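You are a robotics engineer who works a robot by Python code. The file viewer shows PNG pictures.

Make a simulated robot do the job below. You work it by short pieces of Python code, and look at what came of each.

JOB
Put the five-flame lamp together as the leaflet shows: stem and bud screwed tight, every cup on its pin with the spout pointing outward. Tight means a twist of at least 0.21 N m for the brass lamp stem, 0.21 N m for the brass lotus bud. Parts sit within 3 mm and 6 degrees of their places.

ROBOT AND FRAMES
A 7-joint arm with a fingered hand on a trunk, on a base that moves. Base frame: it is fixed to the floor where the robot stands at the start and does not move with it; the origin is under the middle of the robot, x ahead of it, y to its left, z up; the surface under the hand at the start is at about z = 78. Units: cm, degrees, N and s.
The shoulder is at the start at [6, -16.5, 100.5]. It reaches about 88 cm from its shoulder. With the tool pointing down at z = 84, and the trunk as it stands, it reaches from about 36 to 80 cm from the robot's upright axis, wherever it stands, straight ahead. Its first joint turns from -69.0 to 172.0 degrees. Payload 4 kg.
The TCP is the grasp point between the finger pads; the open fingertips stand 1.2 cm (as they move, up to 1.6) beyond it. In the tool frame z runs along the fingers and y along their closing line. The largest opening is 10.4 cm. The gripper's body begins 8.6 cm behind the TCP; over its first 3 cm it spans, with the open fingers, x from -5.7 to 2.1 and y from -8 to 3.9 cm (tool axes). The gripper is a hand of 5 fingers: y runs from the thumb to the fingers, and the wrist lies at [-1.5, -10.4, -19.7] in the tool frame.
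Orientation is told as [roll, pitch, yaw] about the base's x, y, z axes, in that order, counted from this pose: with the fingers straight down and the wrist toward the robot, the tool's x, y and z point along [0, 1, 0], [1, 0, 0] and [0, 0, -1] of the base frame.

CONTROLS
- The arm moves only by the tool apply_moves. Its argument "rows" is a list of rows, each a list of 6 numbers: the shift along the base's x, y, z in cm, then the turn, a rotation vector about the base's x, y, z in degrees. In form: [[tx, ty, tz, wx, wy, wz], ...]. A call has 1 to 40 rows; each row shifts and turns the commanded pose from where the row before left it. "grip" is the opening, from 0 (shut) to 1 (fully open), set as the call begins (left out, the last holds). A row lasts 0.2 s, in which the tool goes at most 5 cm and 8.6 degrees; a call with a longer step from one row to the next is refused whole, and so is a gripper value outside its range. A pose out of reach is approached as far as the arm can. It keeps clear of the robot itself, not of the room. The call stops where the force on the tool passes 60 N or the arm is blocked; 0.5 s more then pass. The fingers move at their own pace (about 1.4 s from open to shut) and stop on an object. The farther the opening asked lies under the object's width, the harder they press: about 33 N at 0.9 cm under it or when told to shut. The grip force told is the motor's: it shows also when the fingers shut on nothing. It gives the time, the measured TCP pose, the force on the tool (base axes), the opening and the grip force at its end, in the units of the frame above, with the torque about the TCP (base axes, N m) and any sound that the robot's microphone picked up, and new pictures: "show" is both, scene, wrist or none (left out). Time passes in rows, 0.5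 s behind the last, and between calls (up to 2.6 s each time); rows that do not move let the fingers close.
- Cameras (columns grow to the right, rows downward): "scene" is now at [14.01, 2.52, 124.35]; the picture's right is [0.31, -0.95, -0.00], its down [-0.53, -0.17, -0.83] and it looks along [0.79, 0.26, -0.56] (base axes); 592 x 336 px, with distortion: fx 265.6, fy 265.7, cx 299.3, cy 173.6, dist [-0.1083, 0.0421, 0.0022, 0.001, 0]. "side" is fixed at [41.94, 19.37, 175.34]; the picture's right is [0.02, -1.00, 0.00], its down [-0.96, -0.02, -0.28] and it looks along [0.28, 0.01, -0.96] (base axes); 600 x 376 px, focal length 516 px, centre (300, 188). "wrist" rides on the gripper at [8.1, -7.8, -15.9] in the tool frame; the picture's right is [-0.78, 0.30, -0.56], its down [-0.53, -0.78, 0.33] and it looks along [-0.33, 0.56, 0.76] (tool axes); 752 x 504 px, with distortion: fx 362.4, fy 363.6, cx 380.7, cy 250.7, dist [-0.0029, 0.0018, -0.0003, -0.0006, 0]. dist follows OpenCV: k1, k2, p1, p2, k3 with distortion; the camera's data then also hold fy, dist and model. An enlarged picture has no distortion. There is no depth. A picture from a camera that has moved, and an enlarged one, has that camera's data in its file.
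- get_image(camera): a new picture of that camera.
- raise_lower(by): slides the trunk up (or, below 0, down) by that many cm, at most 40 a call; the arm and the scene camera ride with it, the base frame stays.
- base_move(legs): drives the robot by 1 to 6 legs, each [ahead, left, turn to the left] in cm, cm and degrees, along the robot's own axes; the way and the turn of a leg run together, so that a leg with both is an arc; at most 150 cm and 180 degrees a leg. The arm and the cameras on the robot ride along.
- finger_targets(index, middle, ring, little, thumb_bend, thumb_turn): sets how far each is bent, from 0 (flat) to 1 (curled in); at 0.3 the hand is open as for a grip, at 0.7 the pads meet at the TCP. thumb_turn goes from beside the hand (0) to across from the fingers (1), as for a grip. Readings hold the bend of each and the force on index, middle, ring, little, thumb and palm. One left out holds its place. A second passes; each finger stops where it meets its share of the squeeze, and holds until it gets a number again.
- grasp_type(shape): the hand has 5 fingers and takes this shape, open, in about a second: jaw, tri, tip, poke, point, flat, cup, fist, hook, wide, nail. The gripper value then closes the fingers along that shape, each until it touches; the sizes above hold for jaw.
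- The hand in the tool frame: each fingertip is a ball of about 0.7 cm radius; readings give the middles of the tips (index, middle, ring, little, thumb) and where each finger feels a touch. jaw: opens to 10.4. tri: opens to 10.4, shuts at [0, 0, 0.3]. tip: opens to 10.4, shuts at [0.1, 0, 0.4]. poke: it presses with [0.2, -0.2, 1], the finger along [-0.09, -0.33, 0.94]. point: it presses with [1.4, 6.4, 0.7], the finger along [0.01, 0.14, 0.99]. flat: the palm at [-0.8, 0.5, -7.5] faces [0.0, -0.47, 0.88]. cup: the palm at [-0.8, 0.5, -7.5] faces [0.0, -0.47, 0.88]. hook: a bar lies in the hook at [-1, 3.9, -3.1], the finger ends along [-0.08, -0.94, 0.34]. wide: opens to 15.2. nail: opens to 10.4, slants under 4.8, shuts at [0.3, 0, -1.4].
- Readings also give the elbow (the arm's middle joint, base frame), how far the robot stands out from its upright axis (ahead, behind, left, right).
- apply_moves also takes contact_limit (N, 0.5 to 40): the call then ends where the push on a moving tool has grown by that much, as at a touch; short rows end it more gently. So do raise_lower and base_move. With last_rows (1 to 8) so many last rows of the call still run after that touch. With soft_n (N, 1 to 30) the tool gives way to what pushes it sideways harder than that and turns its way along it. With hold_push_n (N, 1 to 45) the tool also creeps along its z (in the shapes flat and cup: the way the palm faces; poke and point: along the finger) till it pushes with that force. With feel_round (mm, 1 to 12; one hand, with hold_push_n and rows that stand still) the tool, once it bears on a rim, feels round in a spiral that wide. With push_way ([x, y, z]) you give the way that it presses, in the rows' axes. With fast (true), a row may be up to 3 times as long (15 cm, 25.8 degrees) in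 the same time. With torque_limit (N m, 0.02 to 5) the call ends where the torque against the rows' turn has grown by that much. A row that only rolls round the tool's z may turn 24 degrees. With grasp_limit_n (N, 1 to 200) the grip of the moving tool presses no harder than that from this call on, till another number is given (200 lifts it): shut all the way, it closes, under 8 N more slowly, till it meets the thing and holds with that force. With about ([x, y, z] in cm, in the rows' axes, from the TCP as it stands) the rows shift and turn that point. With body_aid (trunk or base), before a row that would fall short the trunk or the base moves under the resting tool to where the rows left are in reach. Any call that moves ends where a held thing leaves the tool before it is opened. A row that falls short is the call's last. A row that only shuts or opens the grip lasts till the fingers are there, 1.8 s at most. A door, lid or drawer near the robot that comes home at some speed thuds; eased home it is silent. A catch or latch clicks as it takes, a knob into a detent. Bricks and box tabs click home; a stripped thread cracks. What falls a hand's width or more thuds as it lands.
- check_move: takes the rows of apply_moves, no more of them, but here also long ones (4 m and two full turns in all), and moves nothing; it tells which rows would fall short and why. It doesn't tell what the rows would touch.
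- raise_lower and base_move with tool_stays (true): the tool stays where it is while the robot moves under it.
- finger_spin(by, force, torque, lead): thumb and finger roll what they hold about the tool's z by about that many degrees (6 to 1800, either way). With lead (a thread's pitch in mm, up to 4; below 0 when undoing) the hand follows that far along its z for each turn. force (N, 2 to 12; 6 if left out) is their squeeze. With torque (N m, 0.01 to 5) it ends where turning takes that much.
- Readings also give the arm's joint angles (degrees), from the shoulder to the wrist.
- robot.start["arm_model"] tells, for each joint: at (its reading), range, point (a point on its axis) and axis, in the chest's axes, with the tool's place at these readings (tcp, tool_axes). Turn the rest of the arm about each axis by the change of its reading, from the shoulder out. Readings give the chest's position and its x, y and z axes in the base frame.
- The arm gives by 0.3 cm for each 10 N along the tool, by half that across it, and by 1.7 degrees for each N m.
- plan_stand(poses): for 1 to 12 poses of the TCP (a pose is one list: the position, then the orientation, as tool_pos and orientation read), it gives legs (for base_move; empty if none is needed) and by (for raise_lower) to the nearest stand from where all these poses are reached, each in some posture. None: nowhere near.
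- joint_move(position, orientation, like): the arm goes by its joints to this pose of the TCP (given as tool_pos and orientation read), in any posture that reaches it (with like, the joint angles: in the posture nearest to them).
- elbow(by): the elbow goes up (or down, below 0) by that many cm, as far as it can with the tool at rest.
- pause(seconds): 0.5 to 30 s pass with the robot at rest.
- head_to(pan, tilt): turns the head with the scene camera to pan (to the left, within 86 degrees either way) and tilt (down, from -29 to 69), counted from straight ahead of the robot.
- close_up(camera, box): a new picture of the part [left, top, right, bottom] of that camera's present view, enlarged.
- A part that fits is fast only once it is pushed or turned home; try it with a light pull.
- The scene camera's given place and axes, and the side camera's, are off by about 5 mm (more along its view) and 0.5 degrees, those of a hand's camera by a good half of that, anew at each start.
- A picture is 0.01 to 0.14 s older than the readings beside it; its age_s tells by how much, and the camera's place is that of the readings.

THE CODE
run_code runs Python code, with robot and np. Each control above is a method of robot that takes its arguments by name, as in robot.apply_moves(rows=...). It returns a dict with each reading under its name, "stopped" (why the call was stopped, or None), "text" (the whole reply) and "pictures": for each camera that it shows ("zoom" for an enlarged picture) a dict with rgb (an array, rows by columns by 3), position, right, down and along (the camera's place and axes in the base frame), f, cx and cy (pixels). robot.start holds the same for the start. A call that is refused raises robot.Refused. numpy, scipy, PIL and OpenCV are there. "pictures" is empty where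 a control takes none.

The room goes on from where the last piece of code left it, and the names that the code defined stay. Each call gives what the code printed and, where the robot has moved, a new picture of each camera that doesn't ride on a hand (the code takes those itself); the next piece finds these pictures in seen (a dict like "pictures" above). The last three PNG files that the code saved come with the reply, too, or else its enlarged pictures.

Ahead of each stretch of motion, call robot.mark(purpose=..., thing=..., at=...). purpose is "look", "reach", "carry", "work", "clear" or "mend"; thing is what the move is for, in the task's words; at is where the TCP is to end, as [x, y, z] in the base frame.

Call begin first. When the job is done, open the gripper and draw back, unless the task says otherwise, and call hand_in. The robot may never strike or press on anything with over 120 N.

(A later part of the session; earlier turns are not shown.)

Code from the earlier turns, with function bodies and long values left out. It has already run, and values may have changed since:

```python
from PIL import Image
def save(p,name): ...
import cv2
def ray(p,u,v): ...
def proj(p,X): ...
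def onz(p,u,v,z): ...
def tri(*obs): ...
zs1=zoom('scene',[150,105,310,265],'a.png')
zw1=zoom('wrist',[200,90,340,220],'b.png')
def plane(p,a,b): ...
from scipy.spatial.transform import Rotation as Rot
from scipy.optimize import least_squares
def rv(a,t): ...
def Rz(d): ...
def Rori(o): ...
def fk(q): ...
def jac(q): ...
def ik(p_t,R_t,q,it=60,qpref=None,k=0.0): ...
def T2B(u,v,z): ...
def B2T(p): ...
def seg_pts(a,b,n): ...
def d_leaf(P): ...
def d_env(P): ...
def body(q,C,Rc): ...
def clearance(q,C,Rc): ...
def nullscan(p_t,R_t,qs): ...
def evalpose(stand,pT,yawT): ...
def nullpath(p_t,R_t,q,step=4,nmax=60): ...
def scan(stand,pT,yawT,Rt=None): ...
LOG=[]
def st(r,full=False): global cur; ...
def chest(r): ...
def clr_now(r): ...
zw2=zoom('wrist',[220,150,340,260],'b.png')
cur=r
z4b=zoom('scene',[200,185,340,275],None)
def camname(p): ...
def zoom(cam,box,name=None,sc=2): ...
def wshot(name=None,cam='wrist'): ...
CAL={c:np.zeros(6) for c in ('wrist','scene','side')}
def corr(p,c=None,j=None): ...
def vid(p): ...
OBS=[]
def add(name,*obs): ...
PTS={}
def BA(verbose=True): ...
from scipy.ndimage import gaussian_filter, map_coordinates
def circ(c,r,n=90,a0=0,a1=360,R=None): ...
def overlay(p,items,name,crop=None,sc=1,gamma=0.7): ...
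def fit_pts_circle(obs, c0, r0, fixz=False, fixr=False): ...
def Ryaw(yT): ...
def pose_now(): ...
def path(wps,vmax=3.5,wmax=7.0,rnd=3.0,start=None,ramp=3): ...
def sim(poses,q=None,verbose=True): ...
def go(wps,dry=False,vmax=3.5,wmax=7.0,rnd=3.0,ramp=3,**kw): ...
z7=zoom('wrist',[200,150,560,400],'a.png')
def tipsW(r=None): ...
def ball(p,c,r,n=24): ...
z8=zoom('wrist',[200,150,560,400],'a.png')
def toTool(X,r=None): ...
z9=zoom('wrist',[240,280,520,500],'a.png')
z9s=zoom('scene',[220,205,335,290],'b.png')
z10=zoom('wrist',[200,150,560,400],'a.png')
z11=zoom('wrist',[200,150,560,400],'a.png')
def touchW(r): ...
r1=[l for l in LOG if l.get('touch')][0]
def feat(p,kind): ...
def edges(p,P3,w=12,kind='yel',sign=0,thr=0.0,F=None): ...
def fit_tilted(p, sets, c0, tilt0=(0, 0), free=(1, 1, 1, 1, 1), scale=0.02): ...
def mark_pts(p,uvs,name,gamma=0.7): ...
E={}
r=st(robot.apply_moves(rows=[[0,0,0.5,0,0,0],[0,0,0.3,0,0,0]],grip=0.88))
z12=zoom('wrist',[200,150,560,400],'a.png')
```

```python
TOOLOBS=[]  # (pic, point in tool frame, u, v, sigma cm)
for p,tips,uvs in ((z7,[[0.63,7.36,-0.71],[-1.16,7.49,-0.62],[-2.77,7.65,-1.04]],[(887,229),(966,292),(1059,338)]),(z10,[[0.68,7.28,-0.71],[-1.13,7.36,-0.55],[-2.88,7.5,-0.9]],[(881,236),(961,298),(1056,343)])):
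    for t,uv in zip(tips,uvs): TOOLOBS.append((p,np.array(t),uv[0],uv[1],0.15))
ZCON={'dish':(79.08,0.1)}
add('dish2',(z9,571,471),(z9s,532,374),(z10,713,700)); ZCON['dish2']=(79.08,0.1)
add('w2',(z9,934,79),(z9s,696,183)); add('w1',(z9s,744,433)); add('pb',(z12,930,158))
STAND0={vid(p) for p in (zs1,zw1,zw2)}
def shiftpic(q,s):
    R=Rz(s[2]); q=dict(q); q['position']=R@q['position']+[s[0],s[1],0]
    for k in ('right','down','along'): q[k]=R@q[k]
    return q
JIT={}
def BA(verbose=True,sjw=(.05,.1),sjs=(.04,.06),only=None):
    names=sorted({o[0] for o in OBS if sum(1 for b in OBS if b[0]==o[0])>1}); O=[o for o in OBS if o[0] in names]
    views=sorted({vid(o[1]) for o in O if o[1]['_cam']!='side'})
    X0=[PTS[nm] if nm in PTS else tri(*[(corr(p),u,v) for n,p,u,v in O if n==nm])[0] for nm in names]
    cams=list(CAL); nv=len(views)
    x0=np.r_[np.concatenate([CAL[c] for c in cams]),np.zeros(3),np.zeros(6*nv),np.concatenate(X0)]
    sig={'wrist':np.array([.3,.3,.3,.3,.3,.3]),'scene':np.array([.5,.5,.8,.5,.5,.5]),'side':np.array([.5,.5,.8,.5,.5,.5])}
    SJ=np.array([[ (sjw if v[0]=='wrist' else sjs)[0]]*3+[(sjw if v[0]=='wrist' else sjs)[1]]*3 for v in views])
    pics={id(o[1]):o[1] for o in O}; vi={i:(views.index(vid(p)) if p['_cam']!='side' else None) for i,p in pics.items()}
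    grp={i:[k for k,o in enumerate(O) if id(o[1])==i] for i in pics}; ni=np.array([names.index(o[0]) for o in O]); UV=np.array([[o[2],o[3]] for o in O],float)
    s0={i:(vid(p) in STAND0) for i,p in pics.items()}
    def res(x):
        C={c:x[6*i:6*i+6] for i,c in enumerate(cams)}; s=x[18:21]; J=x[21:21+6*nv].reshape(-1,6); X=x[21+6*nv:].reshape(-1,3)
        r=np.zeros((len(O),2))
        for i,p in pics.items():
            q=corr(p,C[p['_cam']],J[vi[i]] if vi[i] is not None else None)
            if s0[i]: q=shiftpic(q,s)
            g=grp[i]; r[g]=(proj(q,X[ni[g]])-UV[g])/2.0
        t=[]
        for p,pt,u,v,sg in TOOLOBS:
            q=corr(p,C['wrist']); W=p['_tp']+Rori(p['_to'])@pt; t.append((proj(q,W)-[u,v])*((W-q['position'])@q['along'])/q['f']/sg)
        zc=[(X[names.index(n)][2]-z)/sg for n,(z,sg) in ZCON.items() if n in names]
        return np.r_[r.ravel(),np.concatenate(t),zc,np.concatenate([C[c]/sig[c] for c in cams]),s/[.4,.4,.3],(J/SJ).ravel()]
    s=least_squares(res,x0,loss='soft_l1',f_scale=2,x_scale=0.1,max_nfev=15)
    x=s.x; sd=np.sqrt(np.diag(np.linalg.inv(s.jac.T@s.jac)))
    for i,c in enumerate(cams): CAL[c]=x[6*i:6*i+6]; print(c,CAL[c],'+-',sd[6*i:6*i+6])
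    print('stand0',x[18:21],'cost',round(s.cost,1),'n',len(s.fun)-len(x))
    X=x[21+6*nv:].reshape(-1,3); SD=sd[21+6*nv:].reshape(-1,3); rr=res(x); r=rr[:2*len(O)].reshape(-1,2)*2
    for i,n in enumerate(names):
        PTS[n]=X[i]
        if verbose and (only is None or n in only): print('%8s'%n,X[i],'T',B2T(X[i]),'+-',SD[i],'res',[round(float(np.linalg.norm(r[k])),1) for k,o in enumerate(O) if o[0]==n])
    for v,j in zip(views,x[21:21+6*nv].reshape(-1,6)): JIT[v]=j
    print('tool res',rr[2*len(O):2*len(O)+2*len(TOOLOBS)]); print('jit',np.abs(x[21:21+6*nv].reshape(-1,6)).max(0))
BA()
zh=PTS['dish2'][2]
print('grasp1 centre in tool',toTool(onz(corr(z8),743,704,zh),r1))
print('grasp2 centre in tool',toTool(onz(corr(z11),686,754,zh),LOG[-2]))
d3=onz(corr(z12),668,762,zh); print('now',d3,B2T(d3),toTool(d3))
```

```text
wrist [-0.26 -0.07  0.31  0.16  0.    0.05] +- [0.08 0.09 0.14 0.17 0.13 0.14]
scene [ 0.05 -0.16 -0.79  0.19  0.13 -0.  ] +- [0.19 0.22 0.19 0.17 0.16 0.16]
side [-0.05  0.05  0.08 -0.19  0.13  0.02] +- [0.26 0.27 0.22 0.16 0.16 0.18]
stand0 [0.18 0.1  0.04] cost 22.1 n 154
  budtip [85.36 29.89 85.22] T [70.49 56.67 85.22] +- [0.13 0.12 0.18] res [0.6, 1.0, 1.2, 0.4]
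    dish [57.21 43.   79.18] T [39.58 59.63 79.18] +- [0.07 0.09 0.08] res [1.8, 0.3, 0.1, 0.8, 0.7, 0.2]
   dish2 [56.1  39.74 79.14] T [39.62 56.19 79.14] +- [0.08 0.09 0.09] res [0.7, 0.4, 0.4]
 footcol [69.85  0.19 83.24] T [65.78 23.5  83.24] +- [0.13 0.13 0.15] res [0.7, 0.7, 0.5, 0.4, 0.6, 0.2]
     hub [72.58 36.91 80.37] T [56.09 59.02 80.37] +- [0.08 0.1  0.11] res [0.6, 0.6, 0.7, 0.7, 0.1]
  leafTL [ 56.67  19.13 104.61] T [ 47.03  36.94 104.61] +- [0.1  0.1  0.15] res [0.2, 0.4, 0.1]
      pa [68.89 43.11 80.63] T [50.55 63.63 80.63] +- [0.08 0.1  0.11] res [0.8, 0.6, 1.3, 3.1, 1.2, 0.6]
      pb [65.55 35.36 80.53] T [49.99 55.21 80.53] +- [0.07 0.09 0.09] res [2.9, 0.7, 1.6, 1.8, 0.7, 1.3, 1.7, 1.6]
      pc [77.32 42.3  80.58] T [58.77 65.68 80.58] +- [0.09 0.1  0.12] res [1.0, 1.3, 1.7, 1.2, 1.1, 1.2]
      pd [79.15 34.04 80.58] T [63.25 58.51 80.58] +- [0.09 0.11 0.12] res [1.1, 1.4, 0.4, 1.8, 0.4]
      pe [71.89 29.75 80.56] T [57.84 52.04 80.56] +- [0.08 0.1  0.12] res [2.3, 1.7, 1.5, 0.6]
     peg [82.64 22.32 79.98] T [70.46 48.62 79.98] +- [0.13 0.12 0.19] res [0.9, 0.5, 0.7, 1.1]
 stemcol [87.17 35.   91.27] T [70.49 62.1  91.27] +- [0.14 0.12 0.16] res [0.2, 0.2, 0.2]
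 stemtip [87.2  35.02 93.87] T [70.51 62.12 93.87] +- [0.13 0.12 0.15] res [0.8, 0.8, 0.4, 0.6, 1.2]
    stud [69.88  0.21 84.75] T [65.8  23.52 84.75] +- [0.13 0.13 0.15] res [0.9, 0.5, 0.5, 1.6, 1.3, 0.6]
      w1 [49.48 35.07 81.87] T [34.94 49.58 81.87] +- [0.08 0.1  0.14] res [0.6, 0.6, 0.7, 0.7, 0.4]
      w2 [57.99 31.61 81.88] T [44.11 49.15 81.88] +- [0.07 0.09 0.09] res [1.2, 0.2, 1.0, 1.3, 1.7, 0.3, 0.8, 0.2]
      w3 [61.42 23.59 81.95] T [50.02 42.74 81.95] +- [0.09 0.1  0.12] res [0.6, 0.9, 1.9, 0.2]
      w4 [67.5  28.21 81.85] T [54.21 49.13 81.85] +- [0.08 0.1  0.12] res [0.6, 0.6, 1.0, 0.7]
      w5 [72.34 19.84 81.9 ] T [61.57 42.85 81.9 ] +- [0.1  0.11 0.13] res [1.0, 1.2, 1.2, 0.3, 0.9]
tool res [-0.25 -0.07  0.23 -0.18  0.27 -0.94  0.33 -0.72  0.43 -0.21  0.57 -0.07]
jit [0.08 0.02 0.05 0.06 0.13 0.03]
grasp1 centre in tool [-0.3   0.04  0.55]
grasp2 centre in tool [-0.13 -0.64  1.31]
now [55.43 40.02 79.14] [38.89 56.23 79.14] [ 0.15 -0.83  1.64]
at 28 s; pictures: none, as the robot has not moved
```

```python
print('tray rim crest/foot',[B2T(onz(corr(z4b),600,v,z)) for v,z in ((558,79.4),(545,78.75),(572,79.0))])
def Rx(d): return rv([1.,0,0],np.radians(d))
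def Ry(d): return rv([0,1.,0],np.radians(d))
Rg=Ryaw(32)@Rx(-2.2); tcp_dish=d3-Ryaw(32)@np.array([-0.4,0,0]); tcp_dish[2]=79.65
robot.mark(purpose='mend',thing='drip dish (grip anew)',at=[float(x) for x in tcp_dish])
r=go([(np.r_[tcp_dish[:2],81.0],Rg),(tcp_dish,Rg)],vmax=0.8,wmax=6.5,rnd=0.3,ramp=2)
print(r['fingertips'],tcp_dish,tipsW()[:,2])
z13=zoom('wrist',[200,150,560,400],'a.png')
```

```text
tray rim crest/foot [array([31.31, 55.6 , 79.4 ]), array([31.88, 55.56, 78.75]), array([31.07, 55.68, 79.  ])]
t 30.5 stop None pos [55.41, 40.46, 79.63] T [38.73 56.64 79.63] ori [0.0, -2.4, 12.4] F [1.0, 0.3, 2.5] M [0.0, 0.09, -0.01] gap 13.33 gf 0.1
   q [67.7, 32.6, -126.3, 117.2, -0.6, -56.5, 96.4] elbowT [ 34.76  22.73 115.91] ff [0.0, 0.0, 0.1, 0.0, 1.7, 0.0] clr 9.5
   extra {'touch': [None, None, None, None, [0.12, -8.15, -0.28]], "joints allow a turn about the tool's z of": [110.0, -330.0]}
[[0.63, 7.4, -0.73], [-1.11, 7.36, -0.63], [-2.83, 7.45, -0.84], [-4.36, 7.1, -3.02], [0.0, -7.41, -0.67]] [55.34 40.41 79.65] [80.67 80.57 80.78 82.94 79.99]
at 30 s; pictures: scene, side, a.png
```

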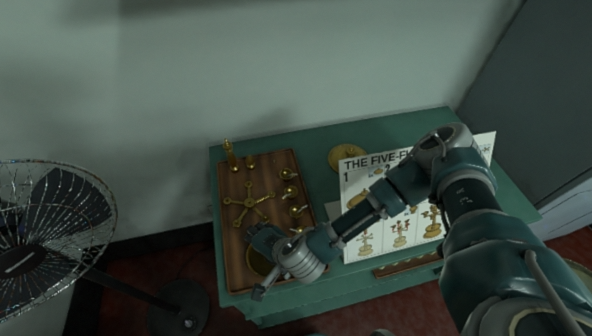

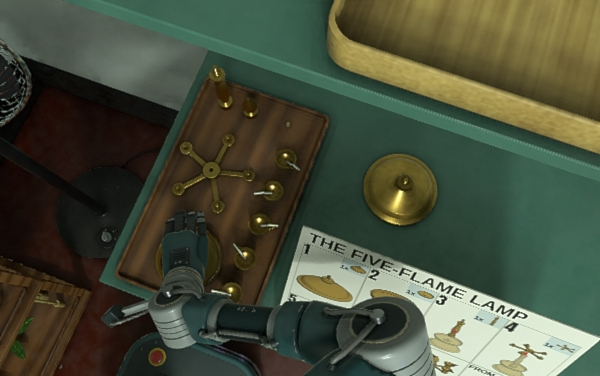

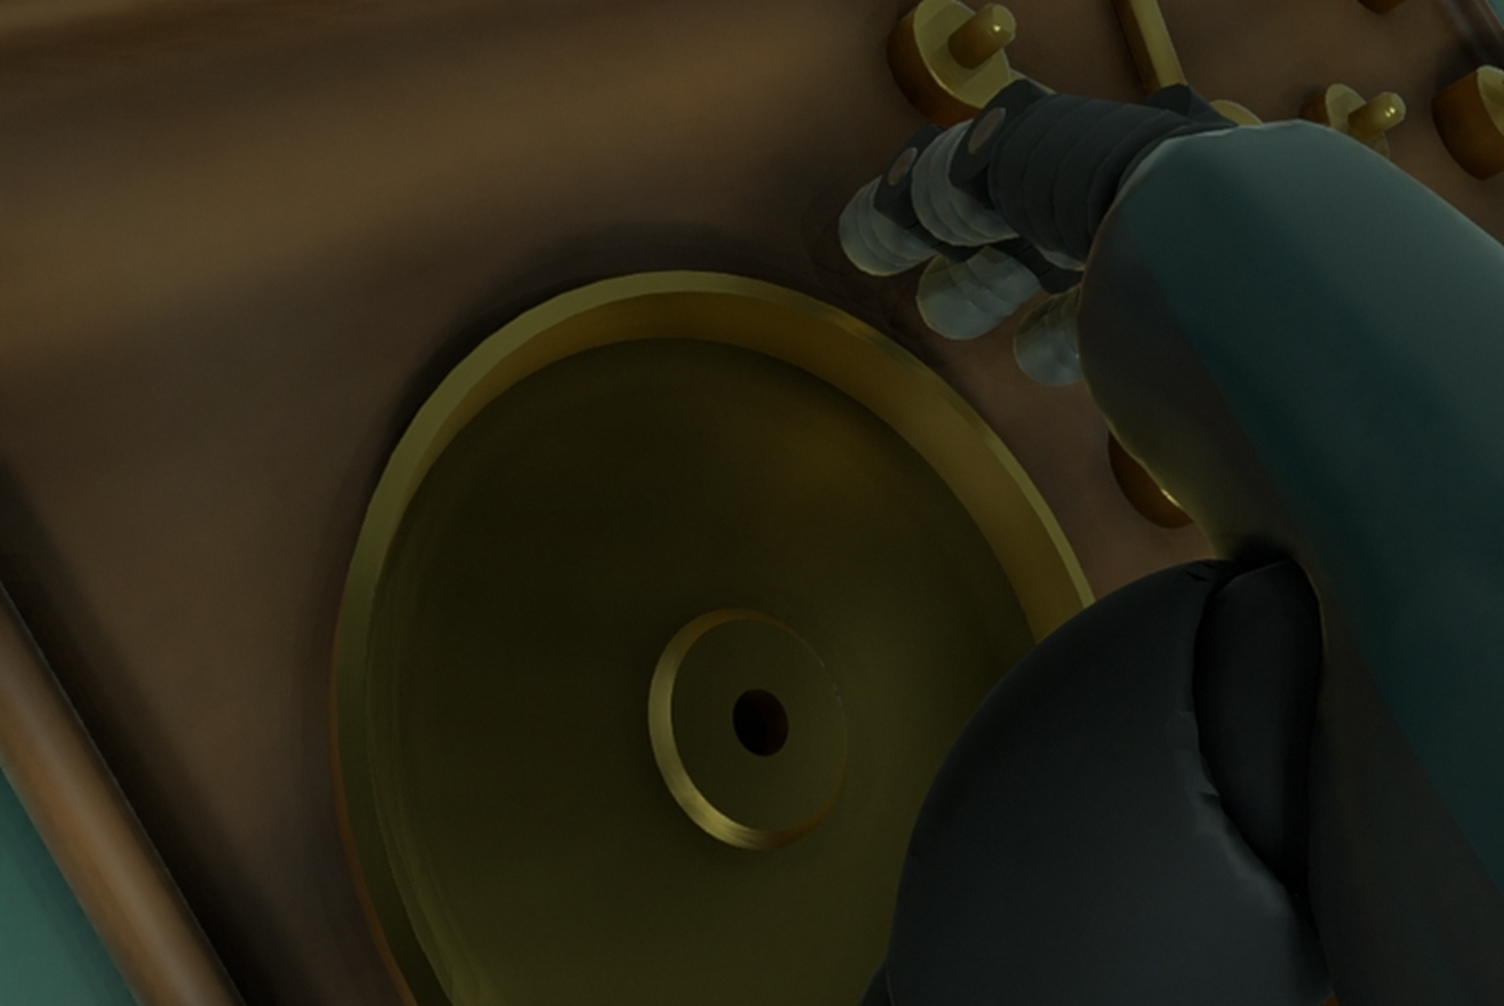

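```python
print(toTool(onz(corr(z13),761,722,zh)))
r=st(robot.apply_moves(rows=[[0]*6]*4,grip=10.3/15.2,grasp_limit_n=10))
print(r['fingertips'],r['touch']); print('tips z',tipsW()[:,2],'touch z',[None if t is None else round(float(t[2]),2) for t in touchW(r)])
z14=zoom('wrist',[200,150,560,400],'a.png')
```

```text
[-0.56 -0.29  0.48]
t 32.2 stop None pos [55.19, 40.4, 79.98] T [38.54 56.51 79.98] ori [0.1, -1.8, 12.4] F [-2.6, -1.8, 7.4] M [-0.08, 0.34, 0.02] gap 11.01 gf 10.3
   q [68.3, 32.4, -126.3, 117.4, 0.8, -56.4, 96.0] elbowT [ 34.61  22.99 116.1 ] ff [7.2, 3.8, 2.1, 0.0, 16.7, 0.0] clr 9.7
   extra {'mean force': [-1.68, -0.29, 6.43], 'touch': [[0.56, 5.36, -0.05], [-1.02, 5.66, 0.11], [-2.64, 5.18, -0.08], None, [-0.06, -6.3, -0.37]], "joints allow a turn about the tool's z of": [110.0, -330.0]}
[[0.66, 5.78, 0.23], [-1.03, 6.03, 0.35], [-2.79, 5.61, -0.04], [-4.27, 5.17, -1.74], [0.12, -6.65, -0.24]] [[0.56, 5.36, -0.05], [-1.02, 5.66, 0.11], [-2.64, 5.18, -0.08], None, [-0.06, -6.3, -0.37]]
tips z [79.93 79.82 80.19 81.87 80.01] touch z [80.2, 80.05, 80.22, None, 80.15]
at 32 s; pictures: scene, side, a.png
```

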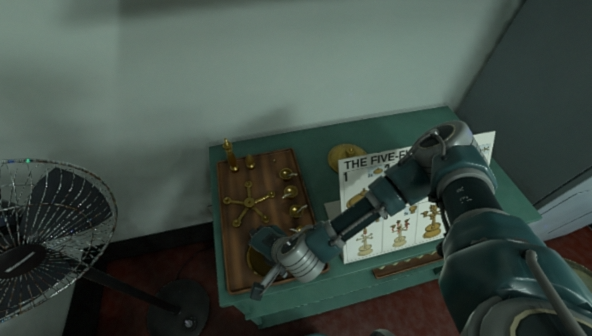

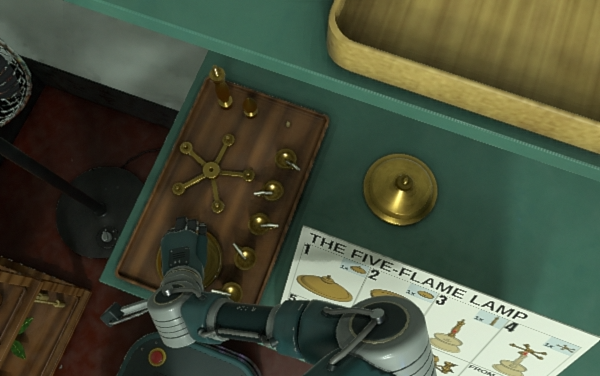

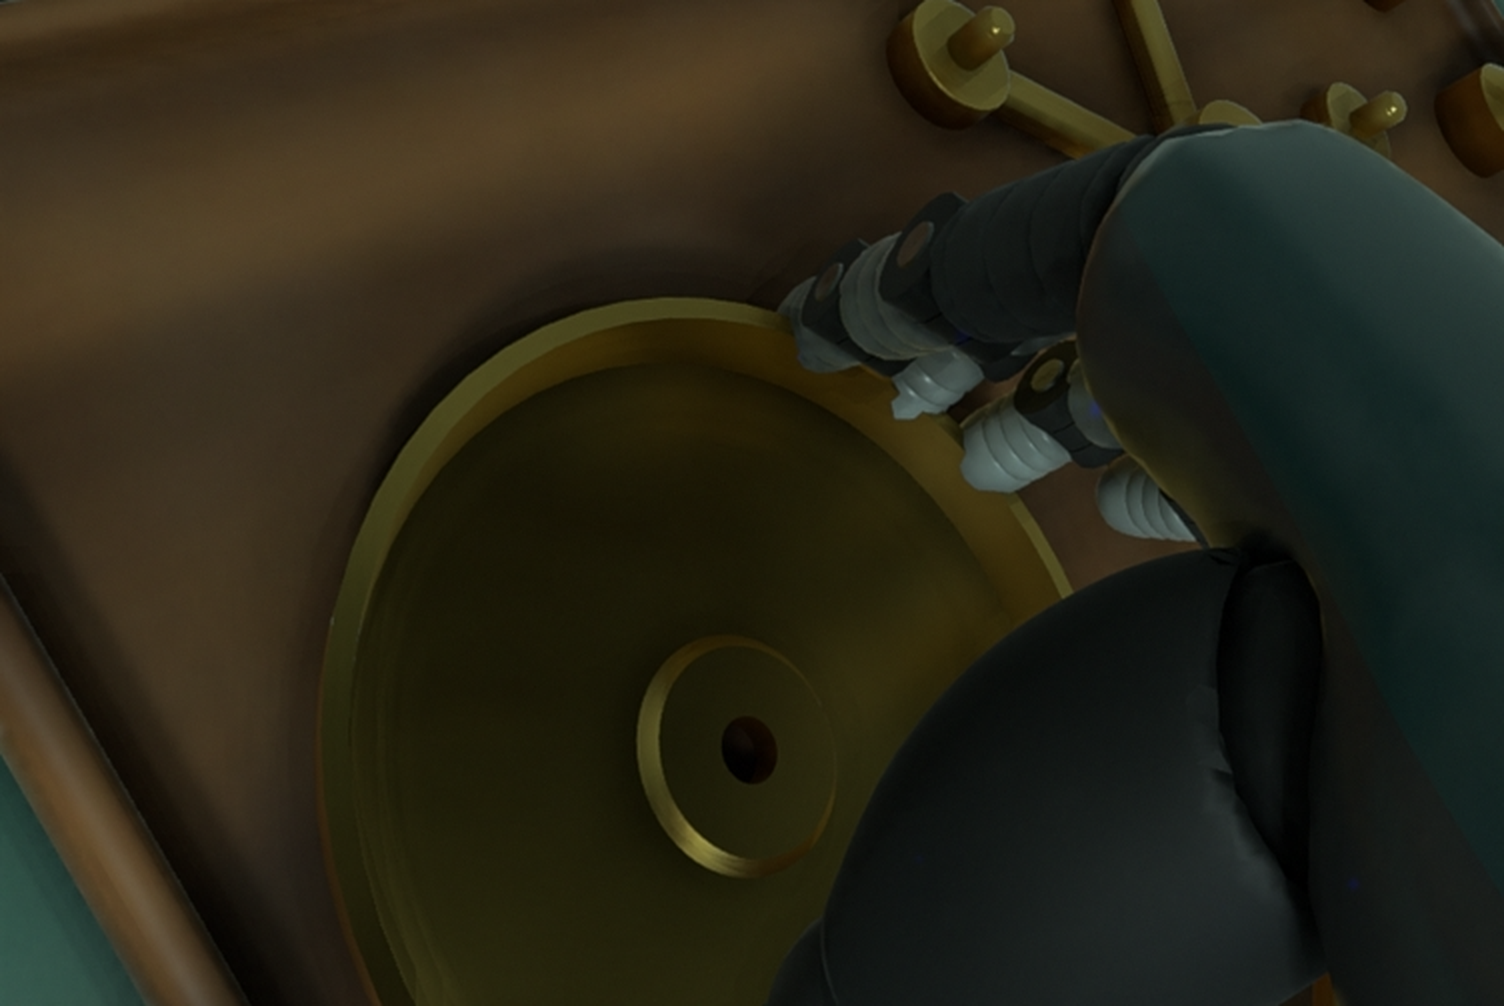

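```python
robot.mark(purpose='carry',thing='drip dish onto the foot',at=[69.9,0.2,83.9])
r=st(robot.apply_moves(rows=[[0,0,0.3,0,0,0],[0,0,0.5,0,0,0],[0,0,0.5,0,0,0],[0,0,0.3,0,0,0],[0]*6,[0]*6],grasp_limit_n=7))
print(r['fingertips'])
z15=zoom('wrist',[200,150,560,400],'a.png')
```

```text
t 33.5 stop None pos [55.33, 40.56, 81.19] T [38.62 56.7  81.19] ori [0.0, -2.4, 12.4] F [-0.3, -0.1, -2.0] M [-0.02, -0.02, 0.04] gap 11.01 gf 7.0
   q [69.3, 33.4, -125.6, 119.7, 1.3, -57.6, 95.2] elbowT [ 34.6   22.02 116.31] ff [6.7, 3.5, 1.4, 0.0, 11.0, 0.0] clr 10.1
   extra {'mean force': [-0.34, -0.37, -2.42], 'touch': [[0.61, 5.35, 0.16], [-1.03, 5.57, 0.28], [-2.56, 5.18, 0.02], None, [-0.19, -6.36, -0.38]], "joints allow a turn about the tool's z of": [110.0, -330.0]}
[[0.67, 5.69, 0.34], [-1.13, 5.9, 0.39], [-2.78, 5.56, 0.19], [-4.27, 5.17, -1.74], [-0.1, -6.77, -0.28]]
at 34 s; pictures: scene, side, a.png
```

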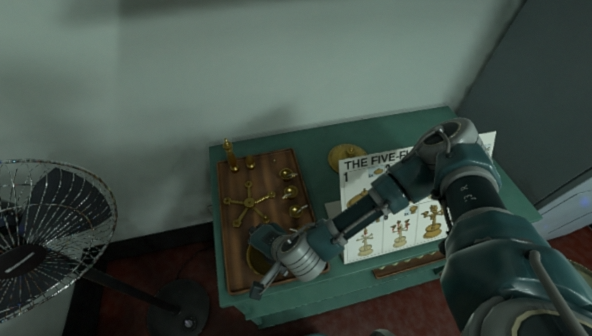

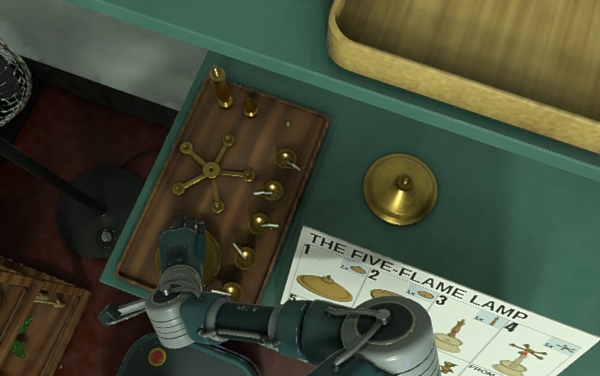

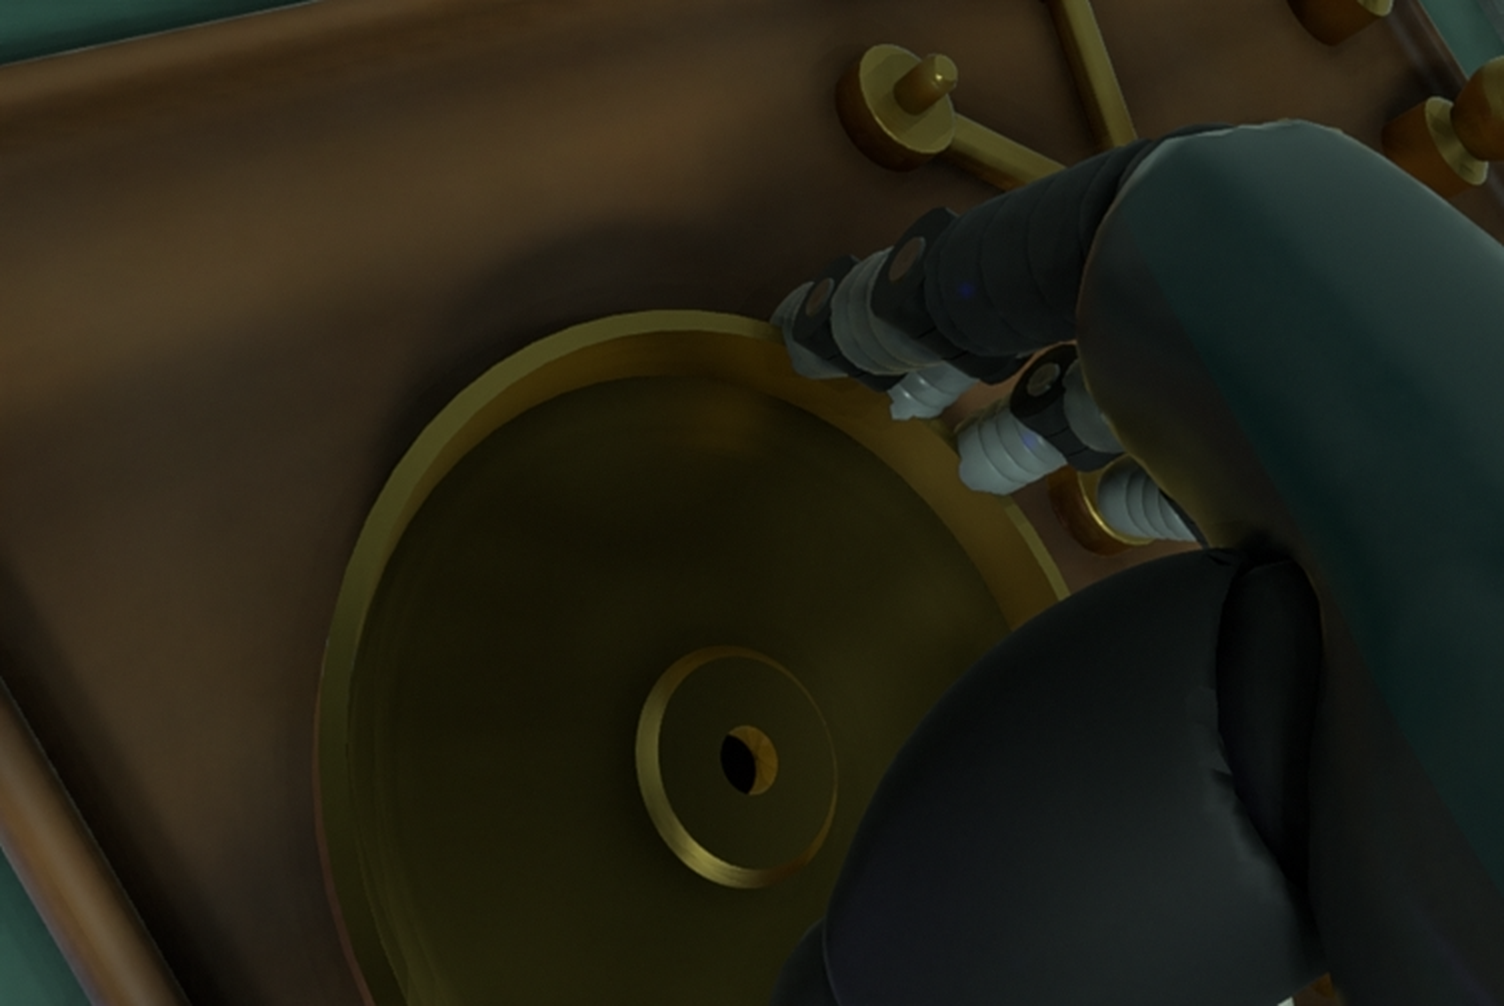

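```python
r=st(robot.pause(seconds=1.0)); print(r['fingertips'])
z16=zoom('wrist',[200,150,560,400],None)
def shift(a,b,box):
    A=cv2.cvtColor(a['rgb'],cv2.COLOR_RGB2GRAY).astype(np.float32); B=cv2.cvtColor(b['rgb'],cv2.COLOR_RGB2GRAY).astype(np.float32)
    x0,y0,x1,y1=box; m=25; T=A[y0:y1,x0:x1]; Rr=cv2.matchTemplate(B[y0-m:y1+m,x0-m:x1+m],T,cv2.TM_CCOEFF_NORMED); j,i=np.unravel_index(Rr.argmax(),Rr.shape); return i-m,j-m,round(float(Rr.max()),2)
print(shift(z15,z16,(630,640,820,890)),shift(z15,z16,(500,300,760,400)),shift(z15,z16,(300,500,400,800)))
save(z16,'a.png')
```

```text
t 34.5 stop None pos [55.33, 40.53, 81.18] T [38.63 56.67 81.18] ori [0.0, -2.4, 12.4] F [0.0, 0.4, -2.7] M [0.03, -0.01, -0.01] gap 11.02 gf 7.3
   q [69.3, 33.4, -125.6, 119.6, 1.3, -57.5, 95.3] elbowT [ 34.6   22.02 116.31] ff [6.8, 3.6, 1.0, 0.0, 10.6, 0.1] clr 10.1
   extra {'mean force': [0.22, 0.18, -2.43], 'touch': [[0.61, 5.27, 0.06], [-1.01, 5.56, 0.22], [-2.59, 5.23, 0.01], None, [-0.1, -6.37, -0.37]]}
[[0.67, 5.8, 0.31], [-1.13, 6.02, 0.28], [-2.71, 5.56, 0.07], [-4.27, 5.17, -1.74], [-0.07, -6.65, -0.37]]
(np.int64(-2), np.int64(-2), 1.0) (np.int64(-2), np.int64(-2), 1.0) (np.int64(-2), np.int64(-4), 0.99)
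at 35 s; pictures: scene, side, a.png
```

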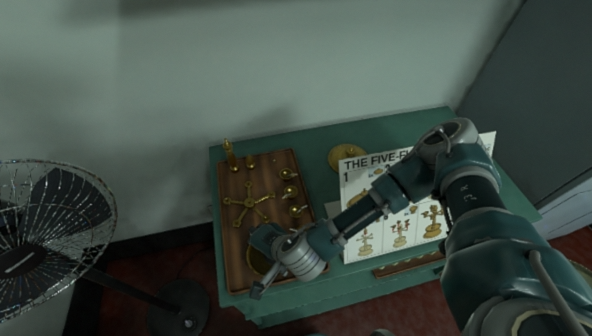

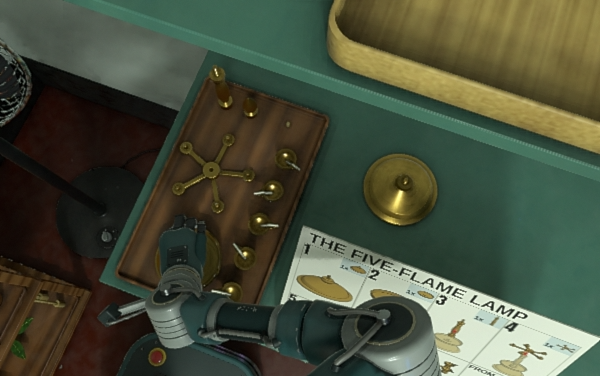

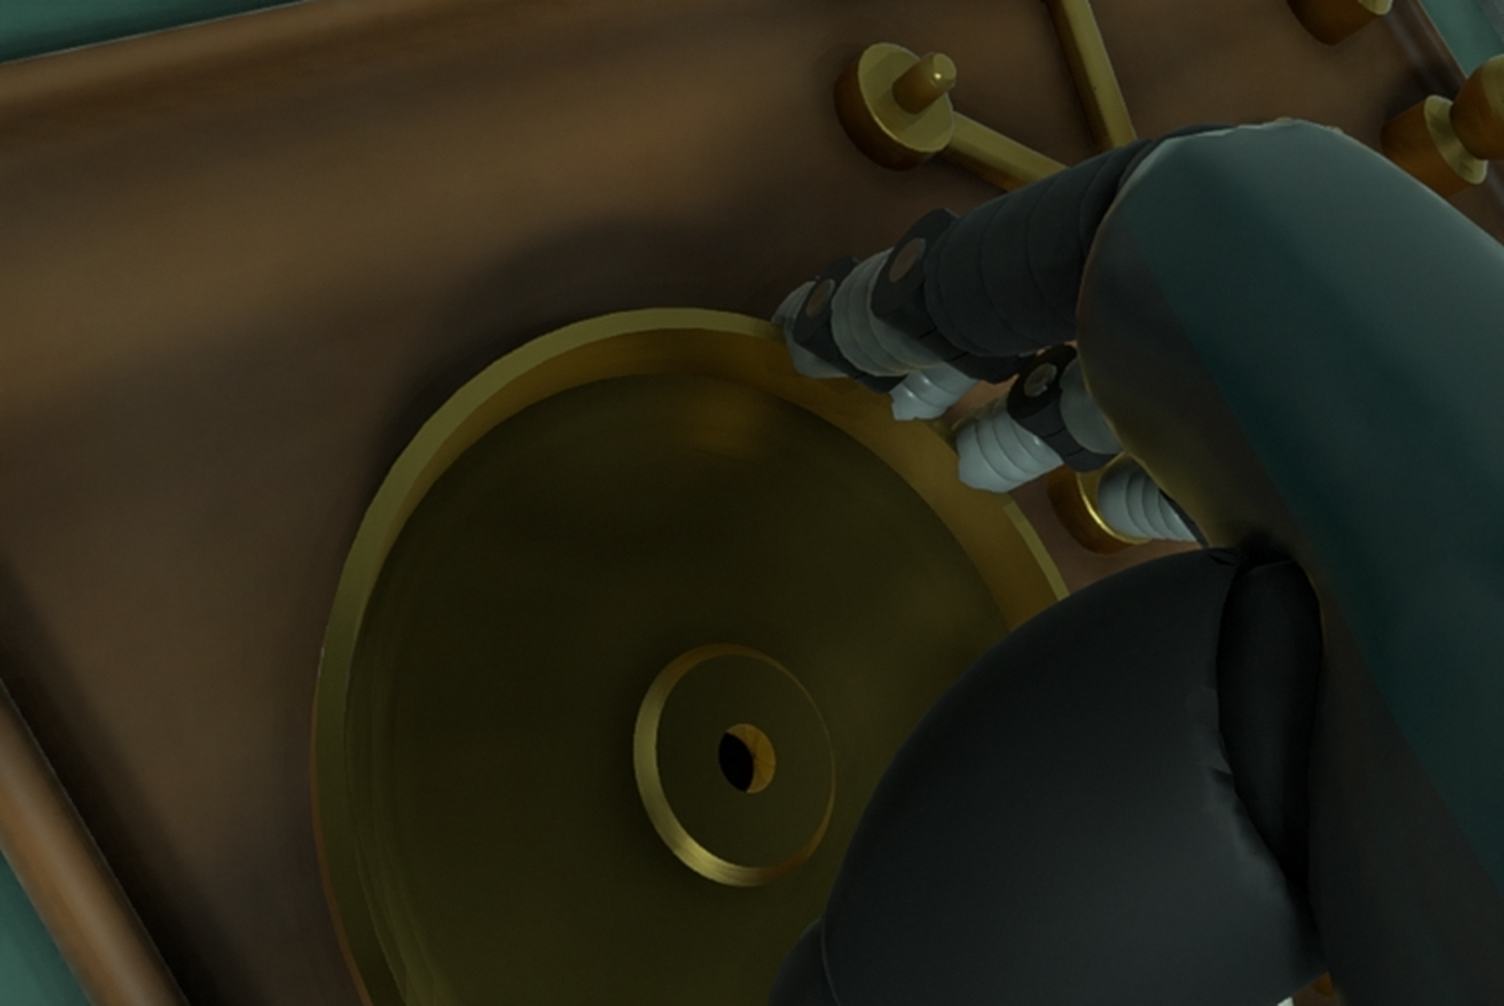

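```python
TL=Rx(-2.3); Rf=Ryaw(-80)@TL
p0,R_=pose_now()
wp=[(p0+[0,0,4.5],Ryaw(24)@TL),(T2B(54,50,92.5),Ryaw(-42)@TL),(T2B(60,35.3,93.8),Rf)]
go(wp,dry=True,vmax=2.2,wmax=6,ramp=4)
r=go(wp,vmax=2.2,wmax=6,ramp=4)
w17=wshot('a.png'); print(proj(corr(w17),PTS['stud']))
```

```text
24 rows; every row is in reach
sim ok True clr [10.3 10.8 11.3 11.7 11.6 11.1 10.5 10.   9.6  9.2  8.9  8.6  8.5  8.3  7.7  6.9  5.8  5.   4.5  4.4  4.7  5.2  5.6  5.9] q [  73.   34.  -90.   85.   48. -106.  131.] elbow [ 35.88  22.46 119.53]
t 40.5 stop None pos [68.34, 13.17, 93.83] T [60.02 35.23 93.83] ori [-0.1, -2.2, -99.6] F [0.1, -0.2, -2.6] M [-0.02, -0.01, -0.01] gap 10.99 gf 6.9
   q [73.2, 33.5, -90.2, 84.9, 47.8, -106.4, 131.3] elbowT [ 35.73  22.84 119.63] ff [6.2, 2.9, 1.5, 0.0, 10.0, 0.0] clr 5.8
   extra {'touch': [[0.55, 5.32, 0.2], [-1.0, 5.68, 0.24], [-2.6, 5.14, -0.13], None, [-0.18, -6.39, -0.34]], "joints allow a turn about the tool's z of": [60.0, -110.0]}
[328.06 197.79]
at 40 s; pictures: scene, side, a.png
```

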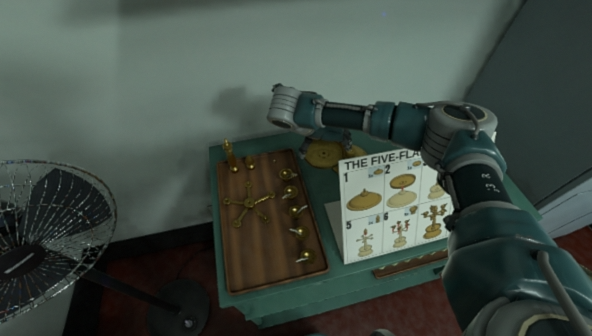

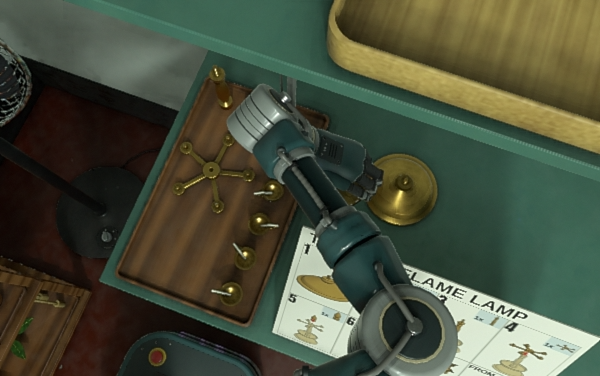

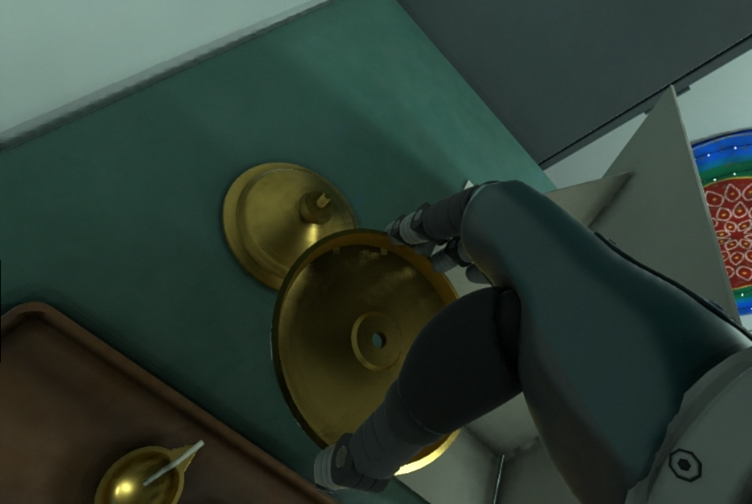

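```python
z17=zoom('wrist',[220,160,490,380],'a.png')
z17s=zoom('scene',[295,130,375,175],'b.png')
z17w=zoom('wrist',[130,420,250,500],'c.png')
print(proj(corr(z17),PTS['stud']),proj(corr(z17),PTS['footcol']),proj(corr(z17w),PTS['w5']))
```

```text
[628.46 173.23] [594.52 208.9 ] [912.52 292.47]
at 40 s; pictures: a.png, b.png, c.png
```

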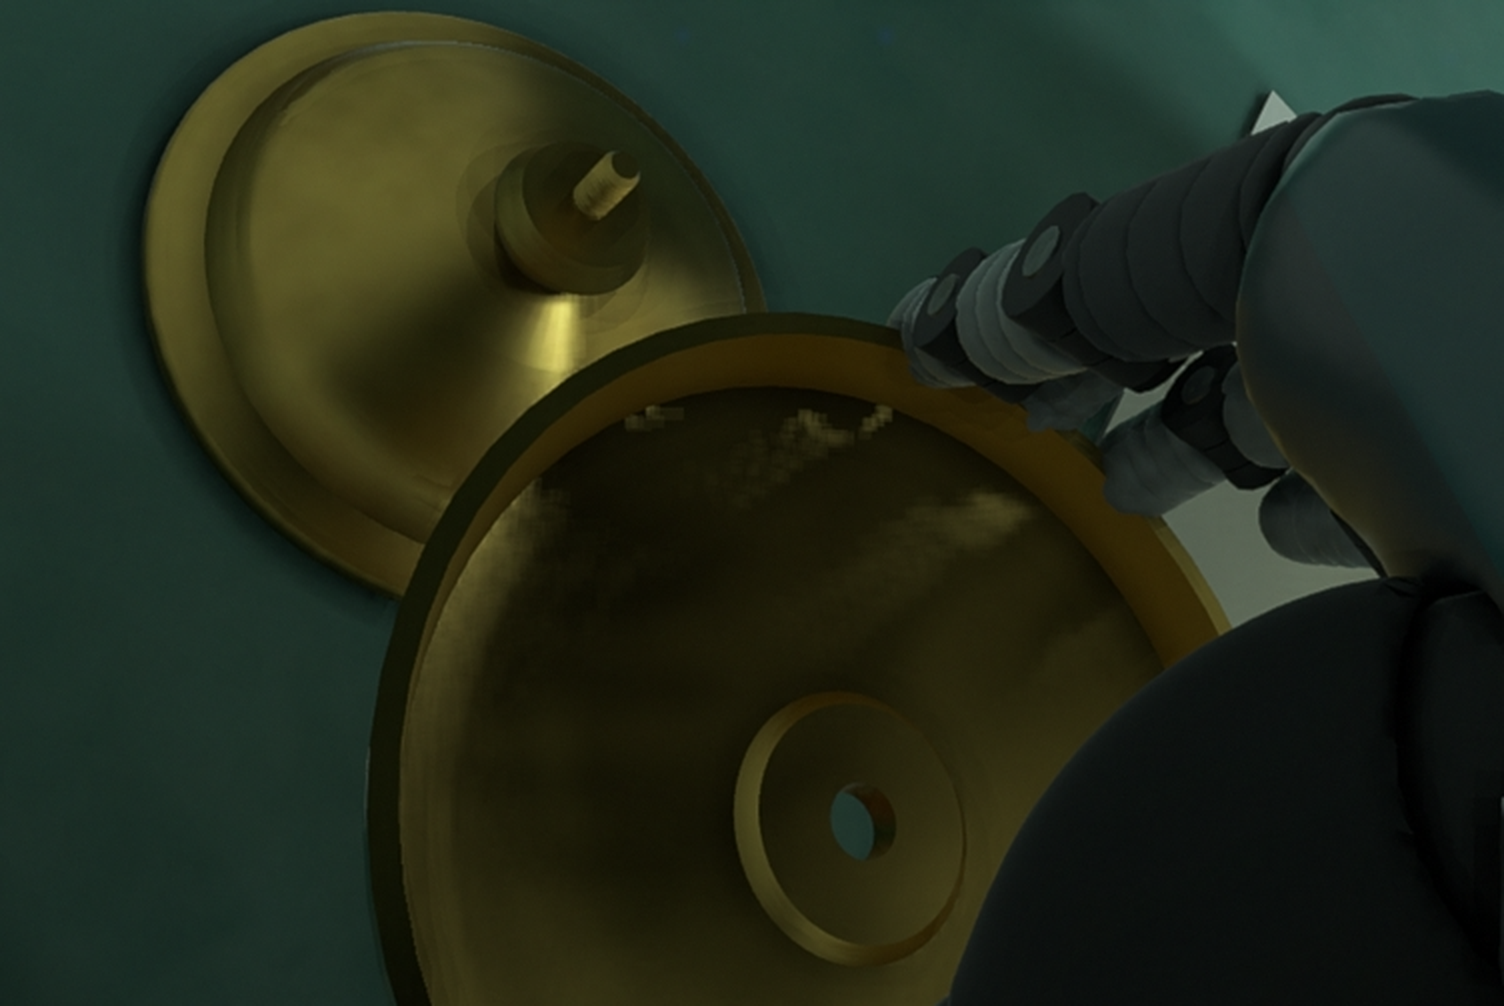

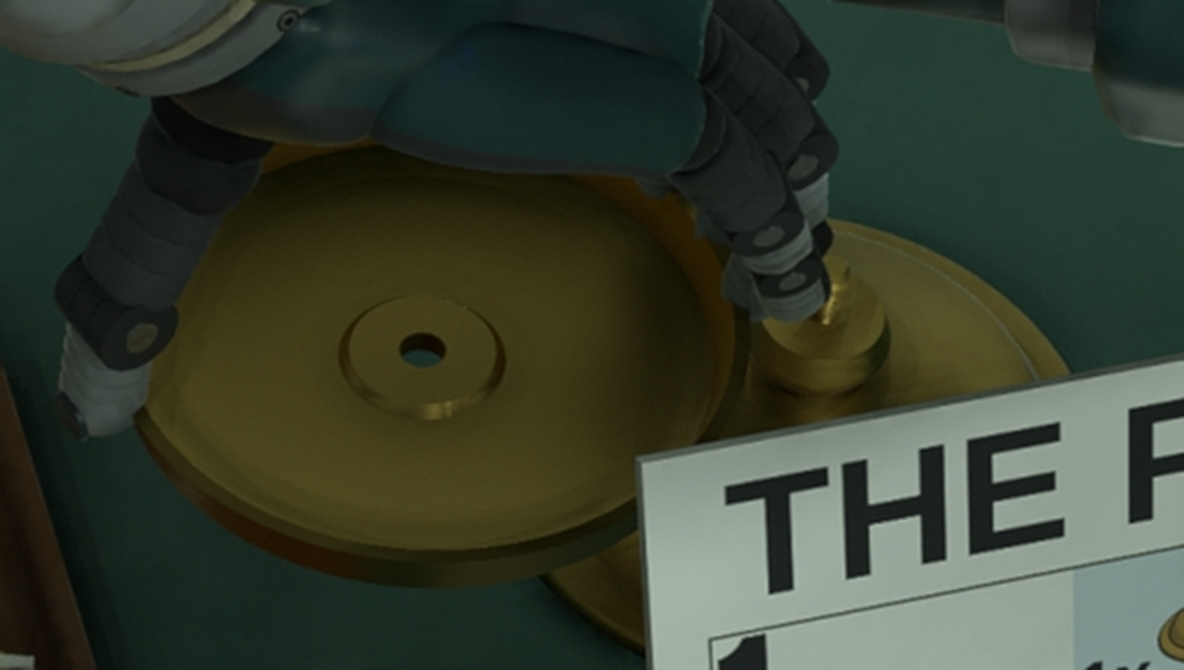

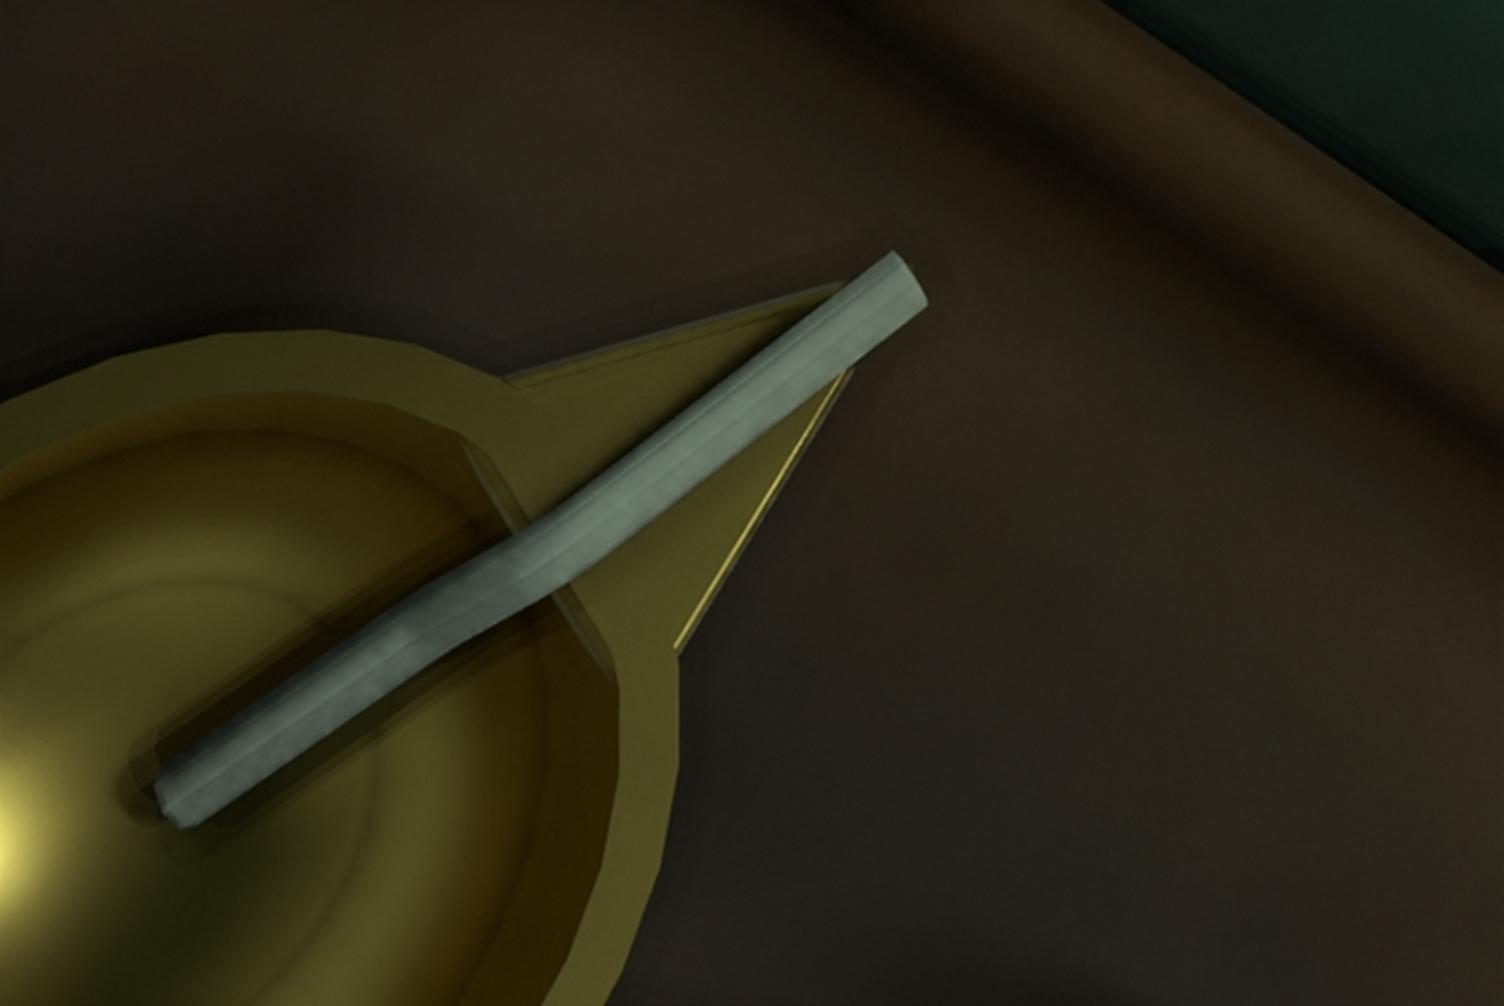

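```python
add('stud',(z17,624,165)); add('w5',(z17w,908,280)); add('held1',(z17,863,821),(z17s,423,349)); add('leafTL',(z17s,641,462))
BA(only=('stud','footcol','held1','w5','leafTL','stemcol','hub'))
def corrj(p):
    return corr(p,None,JIT.get(vid(p)))
h1=tri((corr(z17),863,821),(corr(z17s),423,349)); print(h1, toTool(h1[0]), toTool(PTS['held1']))
print('stud by this wrist view',onz(corr(z17),624,165,PTS['stud'][2]))
# dish tilt from rim in both views
c=PTS['held1']
def fit_tilted_multi(sets,c0,tilt0=(0,0),scale=0.02,free=(1,1,1,1,1),cf=corrj):
    data=[]
    for p,uv,dz,r_ in sets:
        q=cf(p); data.append((q['position'],np.array([ray(q,u,v)[1] for u,v in uv]),dz,r_))
    x0=np.r_[c0,tilt0]; fr=np.array(free,bool)
    def res(y):
        x=x0.copy(); x[fr]=y; n=Rot.from_rotvec(np.radians([x[3],x[4],0])).apply([0,0,1]); out=[]
        for o,D,dz,r_ in data:
            c=x[:3]+n*dz; X=o+D*(((c-o)@n)/(D@n))[:,None]
            out.append(np.linalg.norm(X-c,axis=1)-r_ if r_>0 else 3*(X-c).ravel())
        return np.concatenate(out)
    s=least_squares(res,x0[fr],loss='soft_l1',f_scale=scale); x=x0.copy(); x[fr]=s.x
    return x,float(np.median(np.abs(s.fun)))
print(fit_tilted_multi([(z17,[(780,312),(650,335),(500,435),(403,598),(369,800),(396,1000),(1226,622)],1.05,6.05),(z17s,[(136,415),(230,505),(450,562),(600,530),(750,330)],1.05,6.05),(z17,[(863,821)],0,0),(z17s,[(423,349)],0,0)],c))
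overlay(z17s,[circ(c+[0,0,1.05],6.05),circ(c,0.45,20)],'b.png');overlay(z17,[circ(c+[0,0,1.05],6.05),circ(c,0.45,20),circ(c-[0,0,.5],0.45,20)],'a.png');
```

```text
wrist [-0.24 -0.07  0.34  0.16  0.01  0.03] +- [0.07 0.08 0.12 0.15 0.12 0.12]
scene [ 0.07 -0.2  -0.8   0.18  0.13 -0.04] +- [0.18 0.22 0.16 0.17 0.15 0.14]
side [-0.04  0.01  0.02 -0.2   0.15 -0.02] +- [0.26 0.26 0.2  0.16 0.15 0.15]
stand0 [0.18 0.04 0.06] cost 23.4 n 161
 footcol [69.89  0.11 83.21] T [65.85 23.44 83.21] +- [0.09 0.1  0.13] res [0.8, 0.5, 0.4, 0.3, 0.6, 0.1]
   held1 [67.66 13.88 93.03] T [59.15 35.67 93.03] +- [0.08 0.08 0.11] res [0.2, 0.3]
     hub [72.59 36.87 80.35] T [56.12 58.99 80.35] +- [0.08 0.09 0.11] res [0.6, 0.6, 0.7, 0.6, 0.2]
  leafTL [ 56.68  19.08 104.63] T [ 47.06  36.9  104.63] +- [0.08 0.09 0.15] res [0.2, 0.4, 0.2, 0.3]
 stemcol [87.2  34.98 91.25] T [70.52 62.08 91.25] +- [0.13 0.11 0.16] res [0.4, 0.3, 0.3]
    stud [69.92  0.12 84.71] T [65.87 23.46 84.71] +- [0.09 0.1  0.12] res [0.9, 0.8, 0.4, 1.8, 1.2, 0.9, 1.3]
      w5 [72.34 19.82 81.91] T [61.58 42.83 81.91] +- [0.07 0.08 0.1 ] res [0.3, 1.7, 1.2, 0.1, 1.4, 0.2]
tool res [-0.37 -0.12  0.11 -0.22  0.16 -0.97  0.2  -0.77  0.32 -0.25  0.46 -0.1 ]
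jit [0.08 0.02 0.05 0.08 0.13 0.03]
(array([67.68, 13.85, 93.03]), [0.02, 0.02]) [-0.77 -0.59  0.78] [-0.78 -0.62  0.77]
stud by this wrist view [69.97  0.05 84.71]
(array([67.68, 13.87, 93.01,  0.07,  2.01]), 0.011973791816128898)
at 40 s; pictures: b.png, a.png
```

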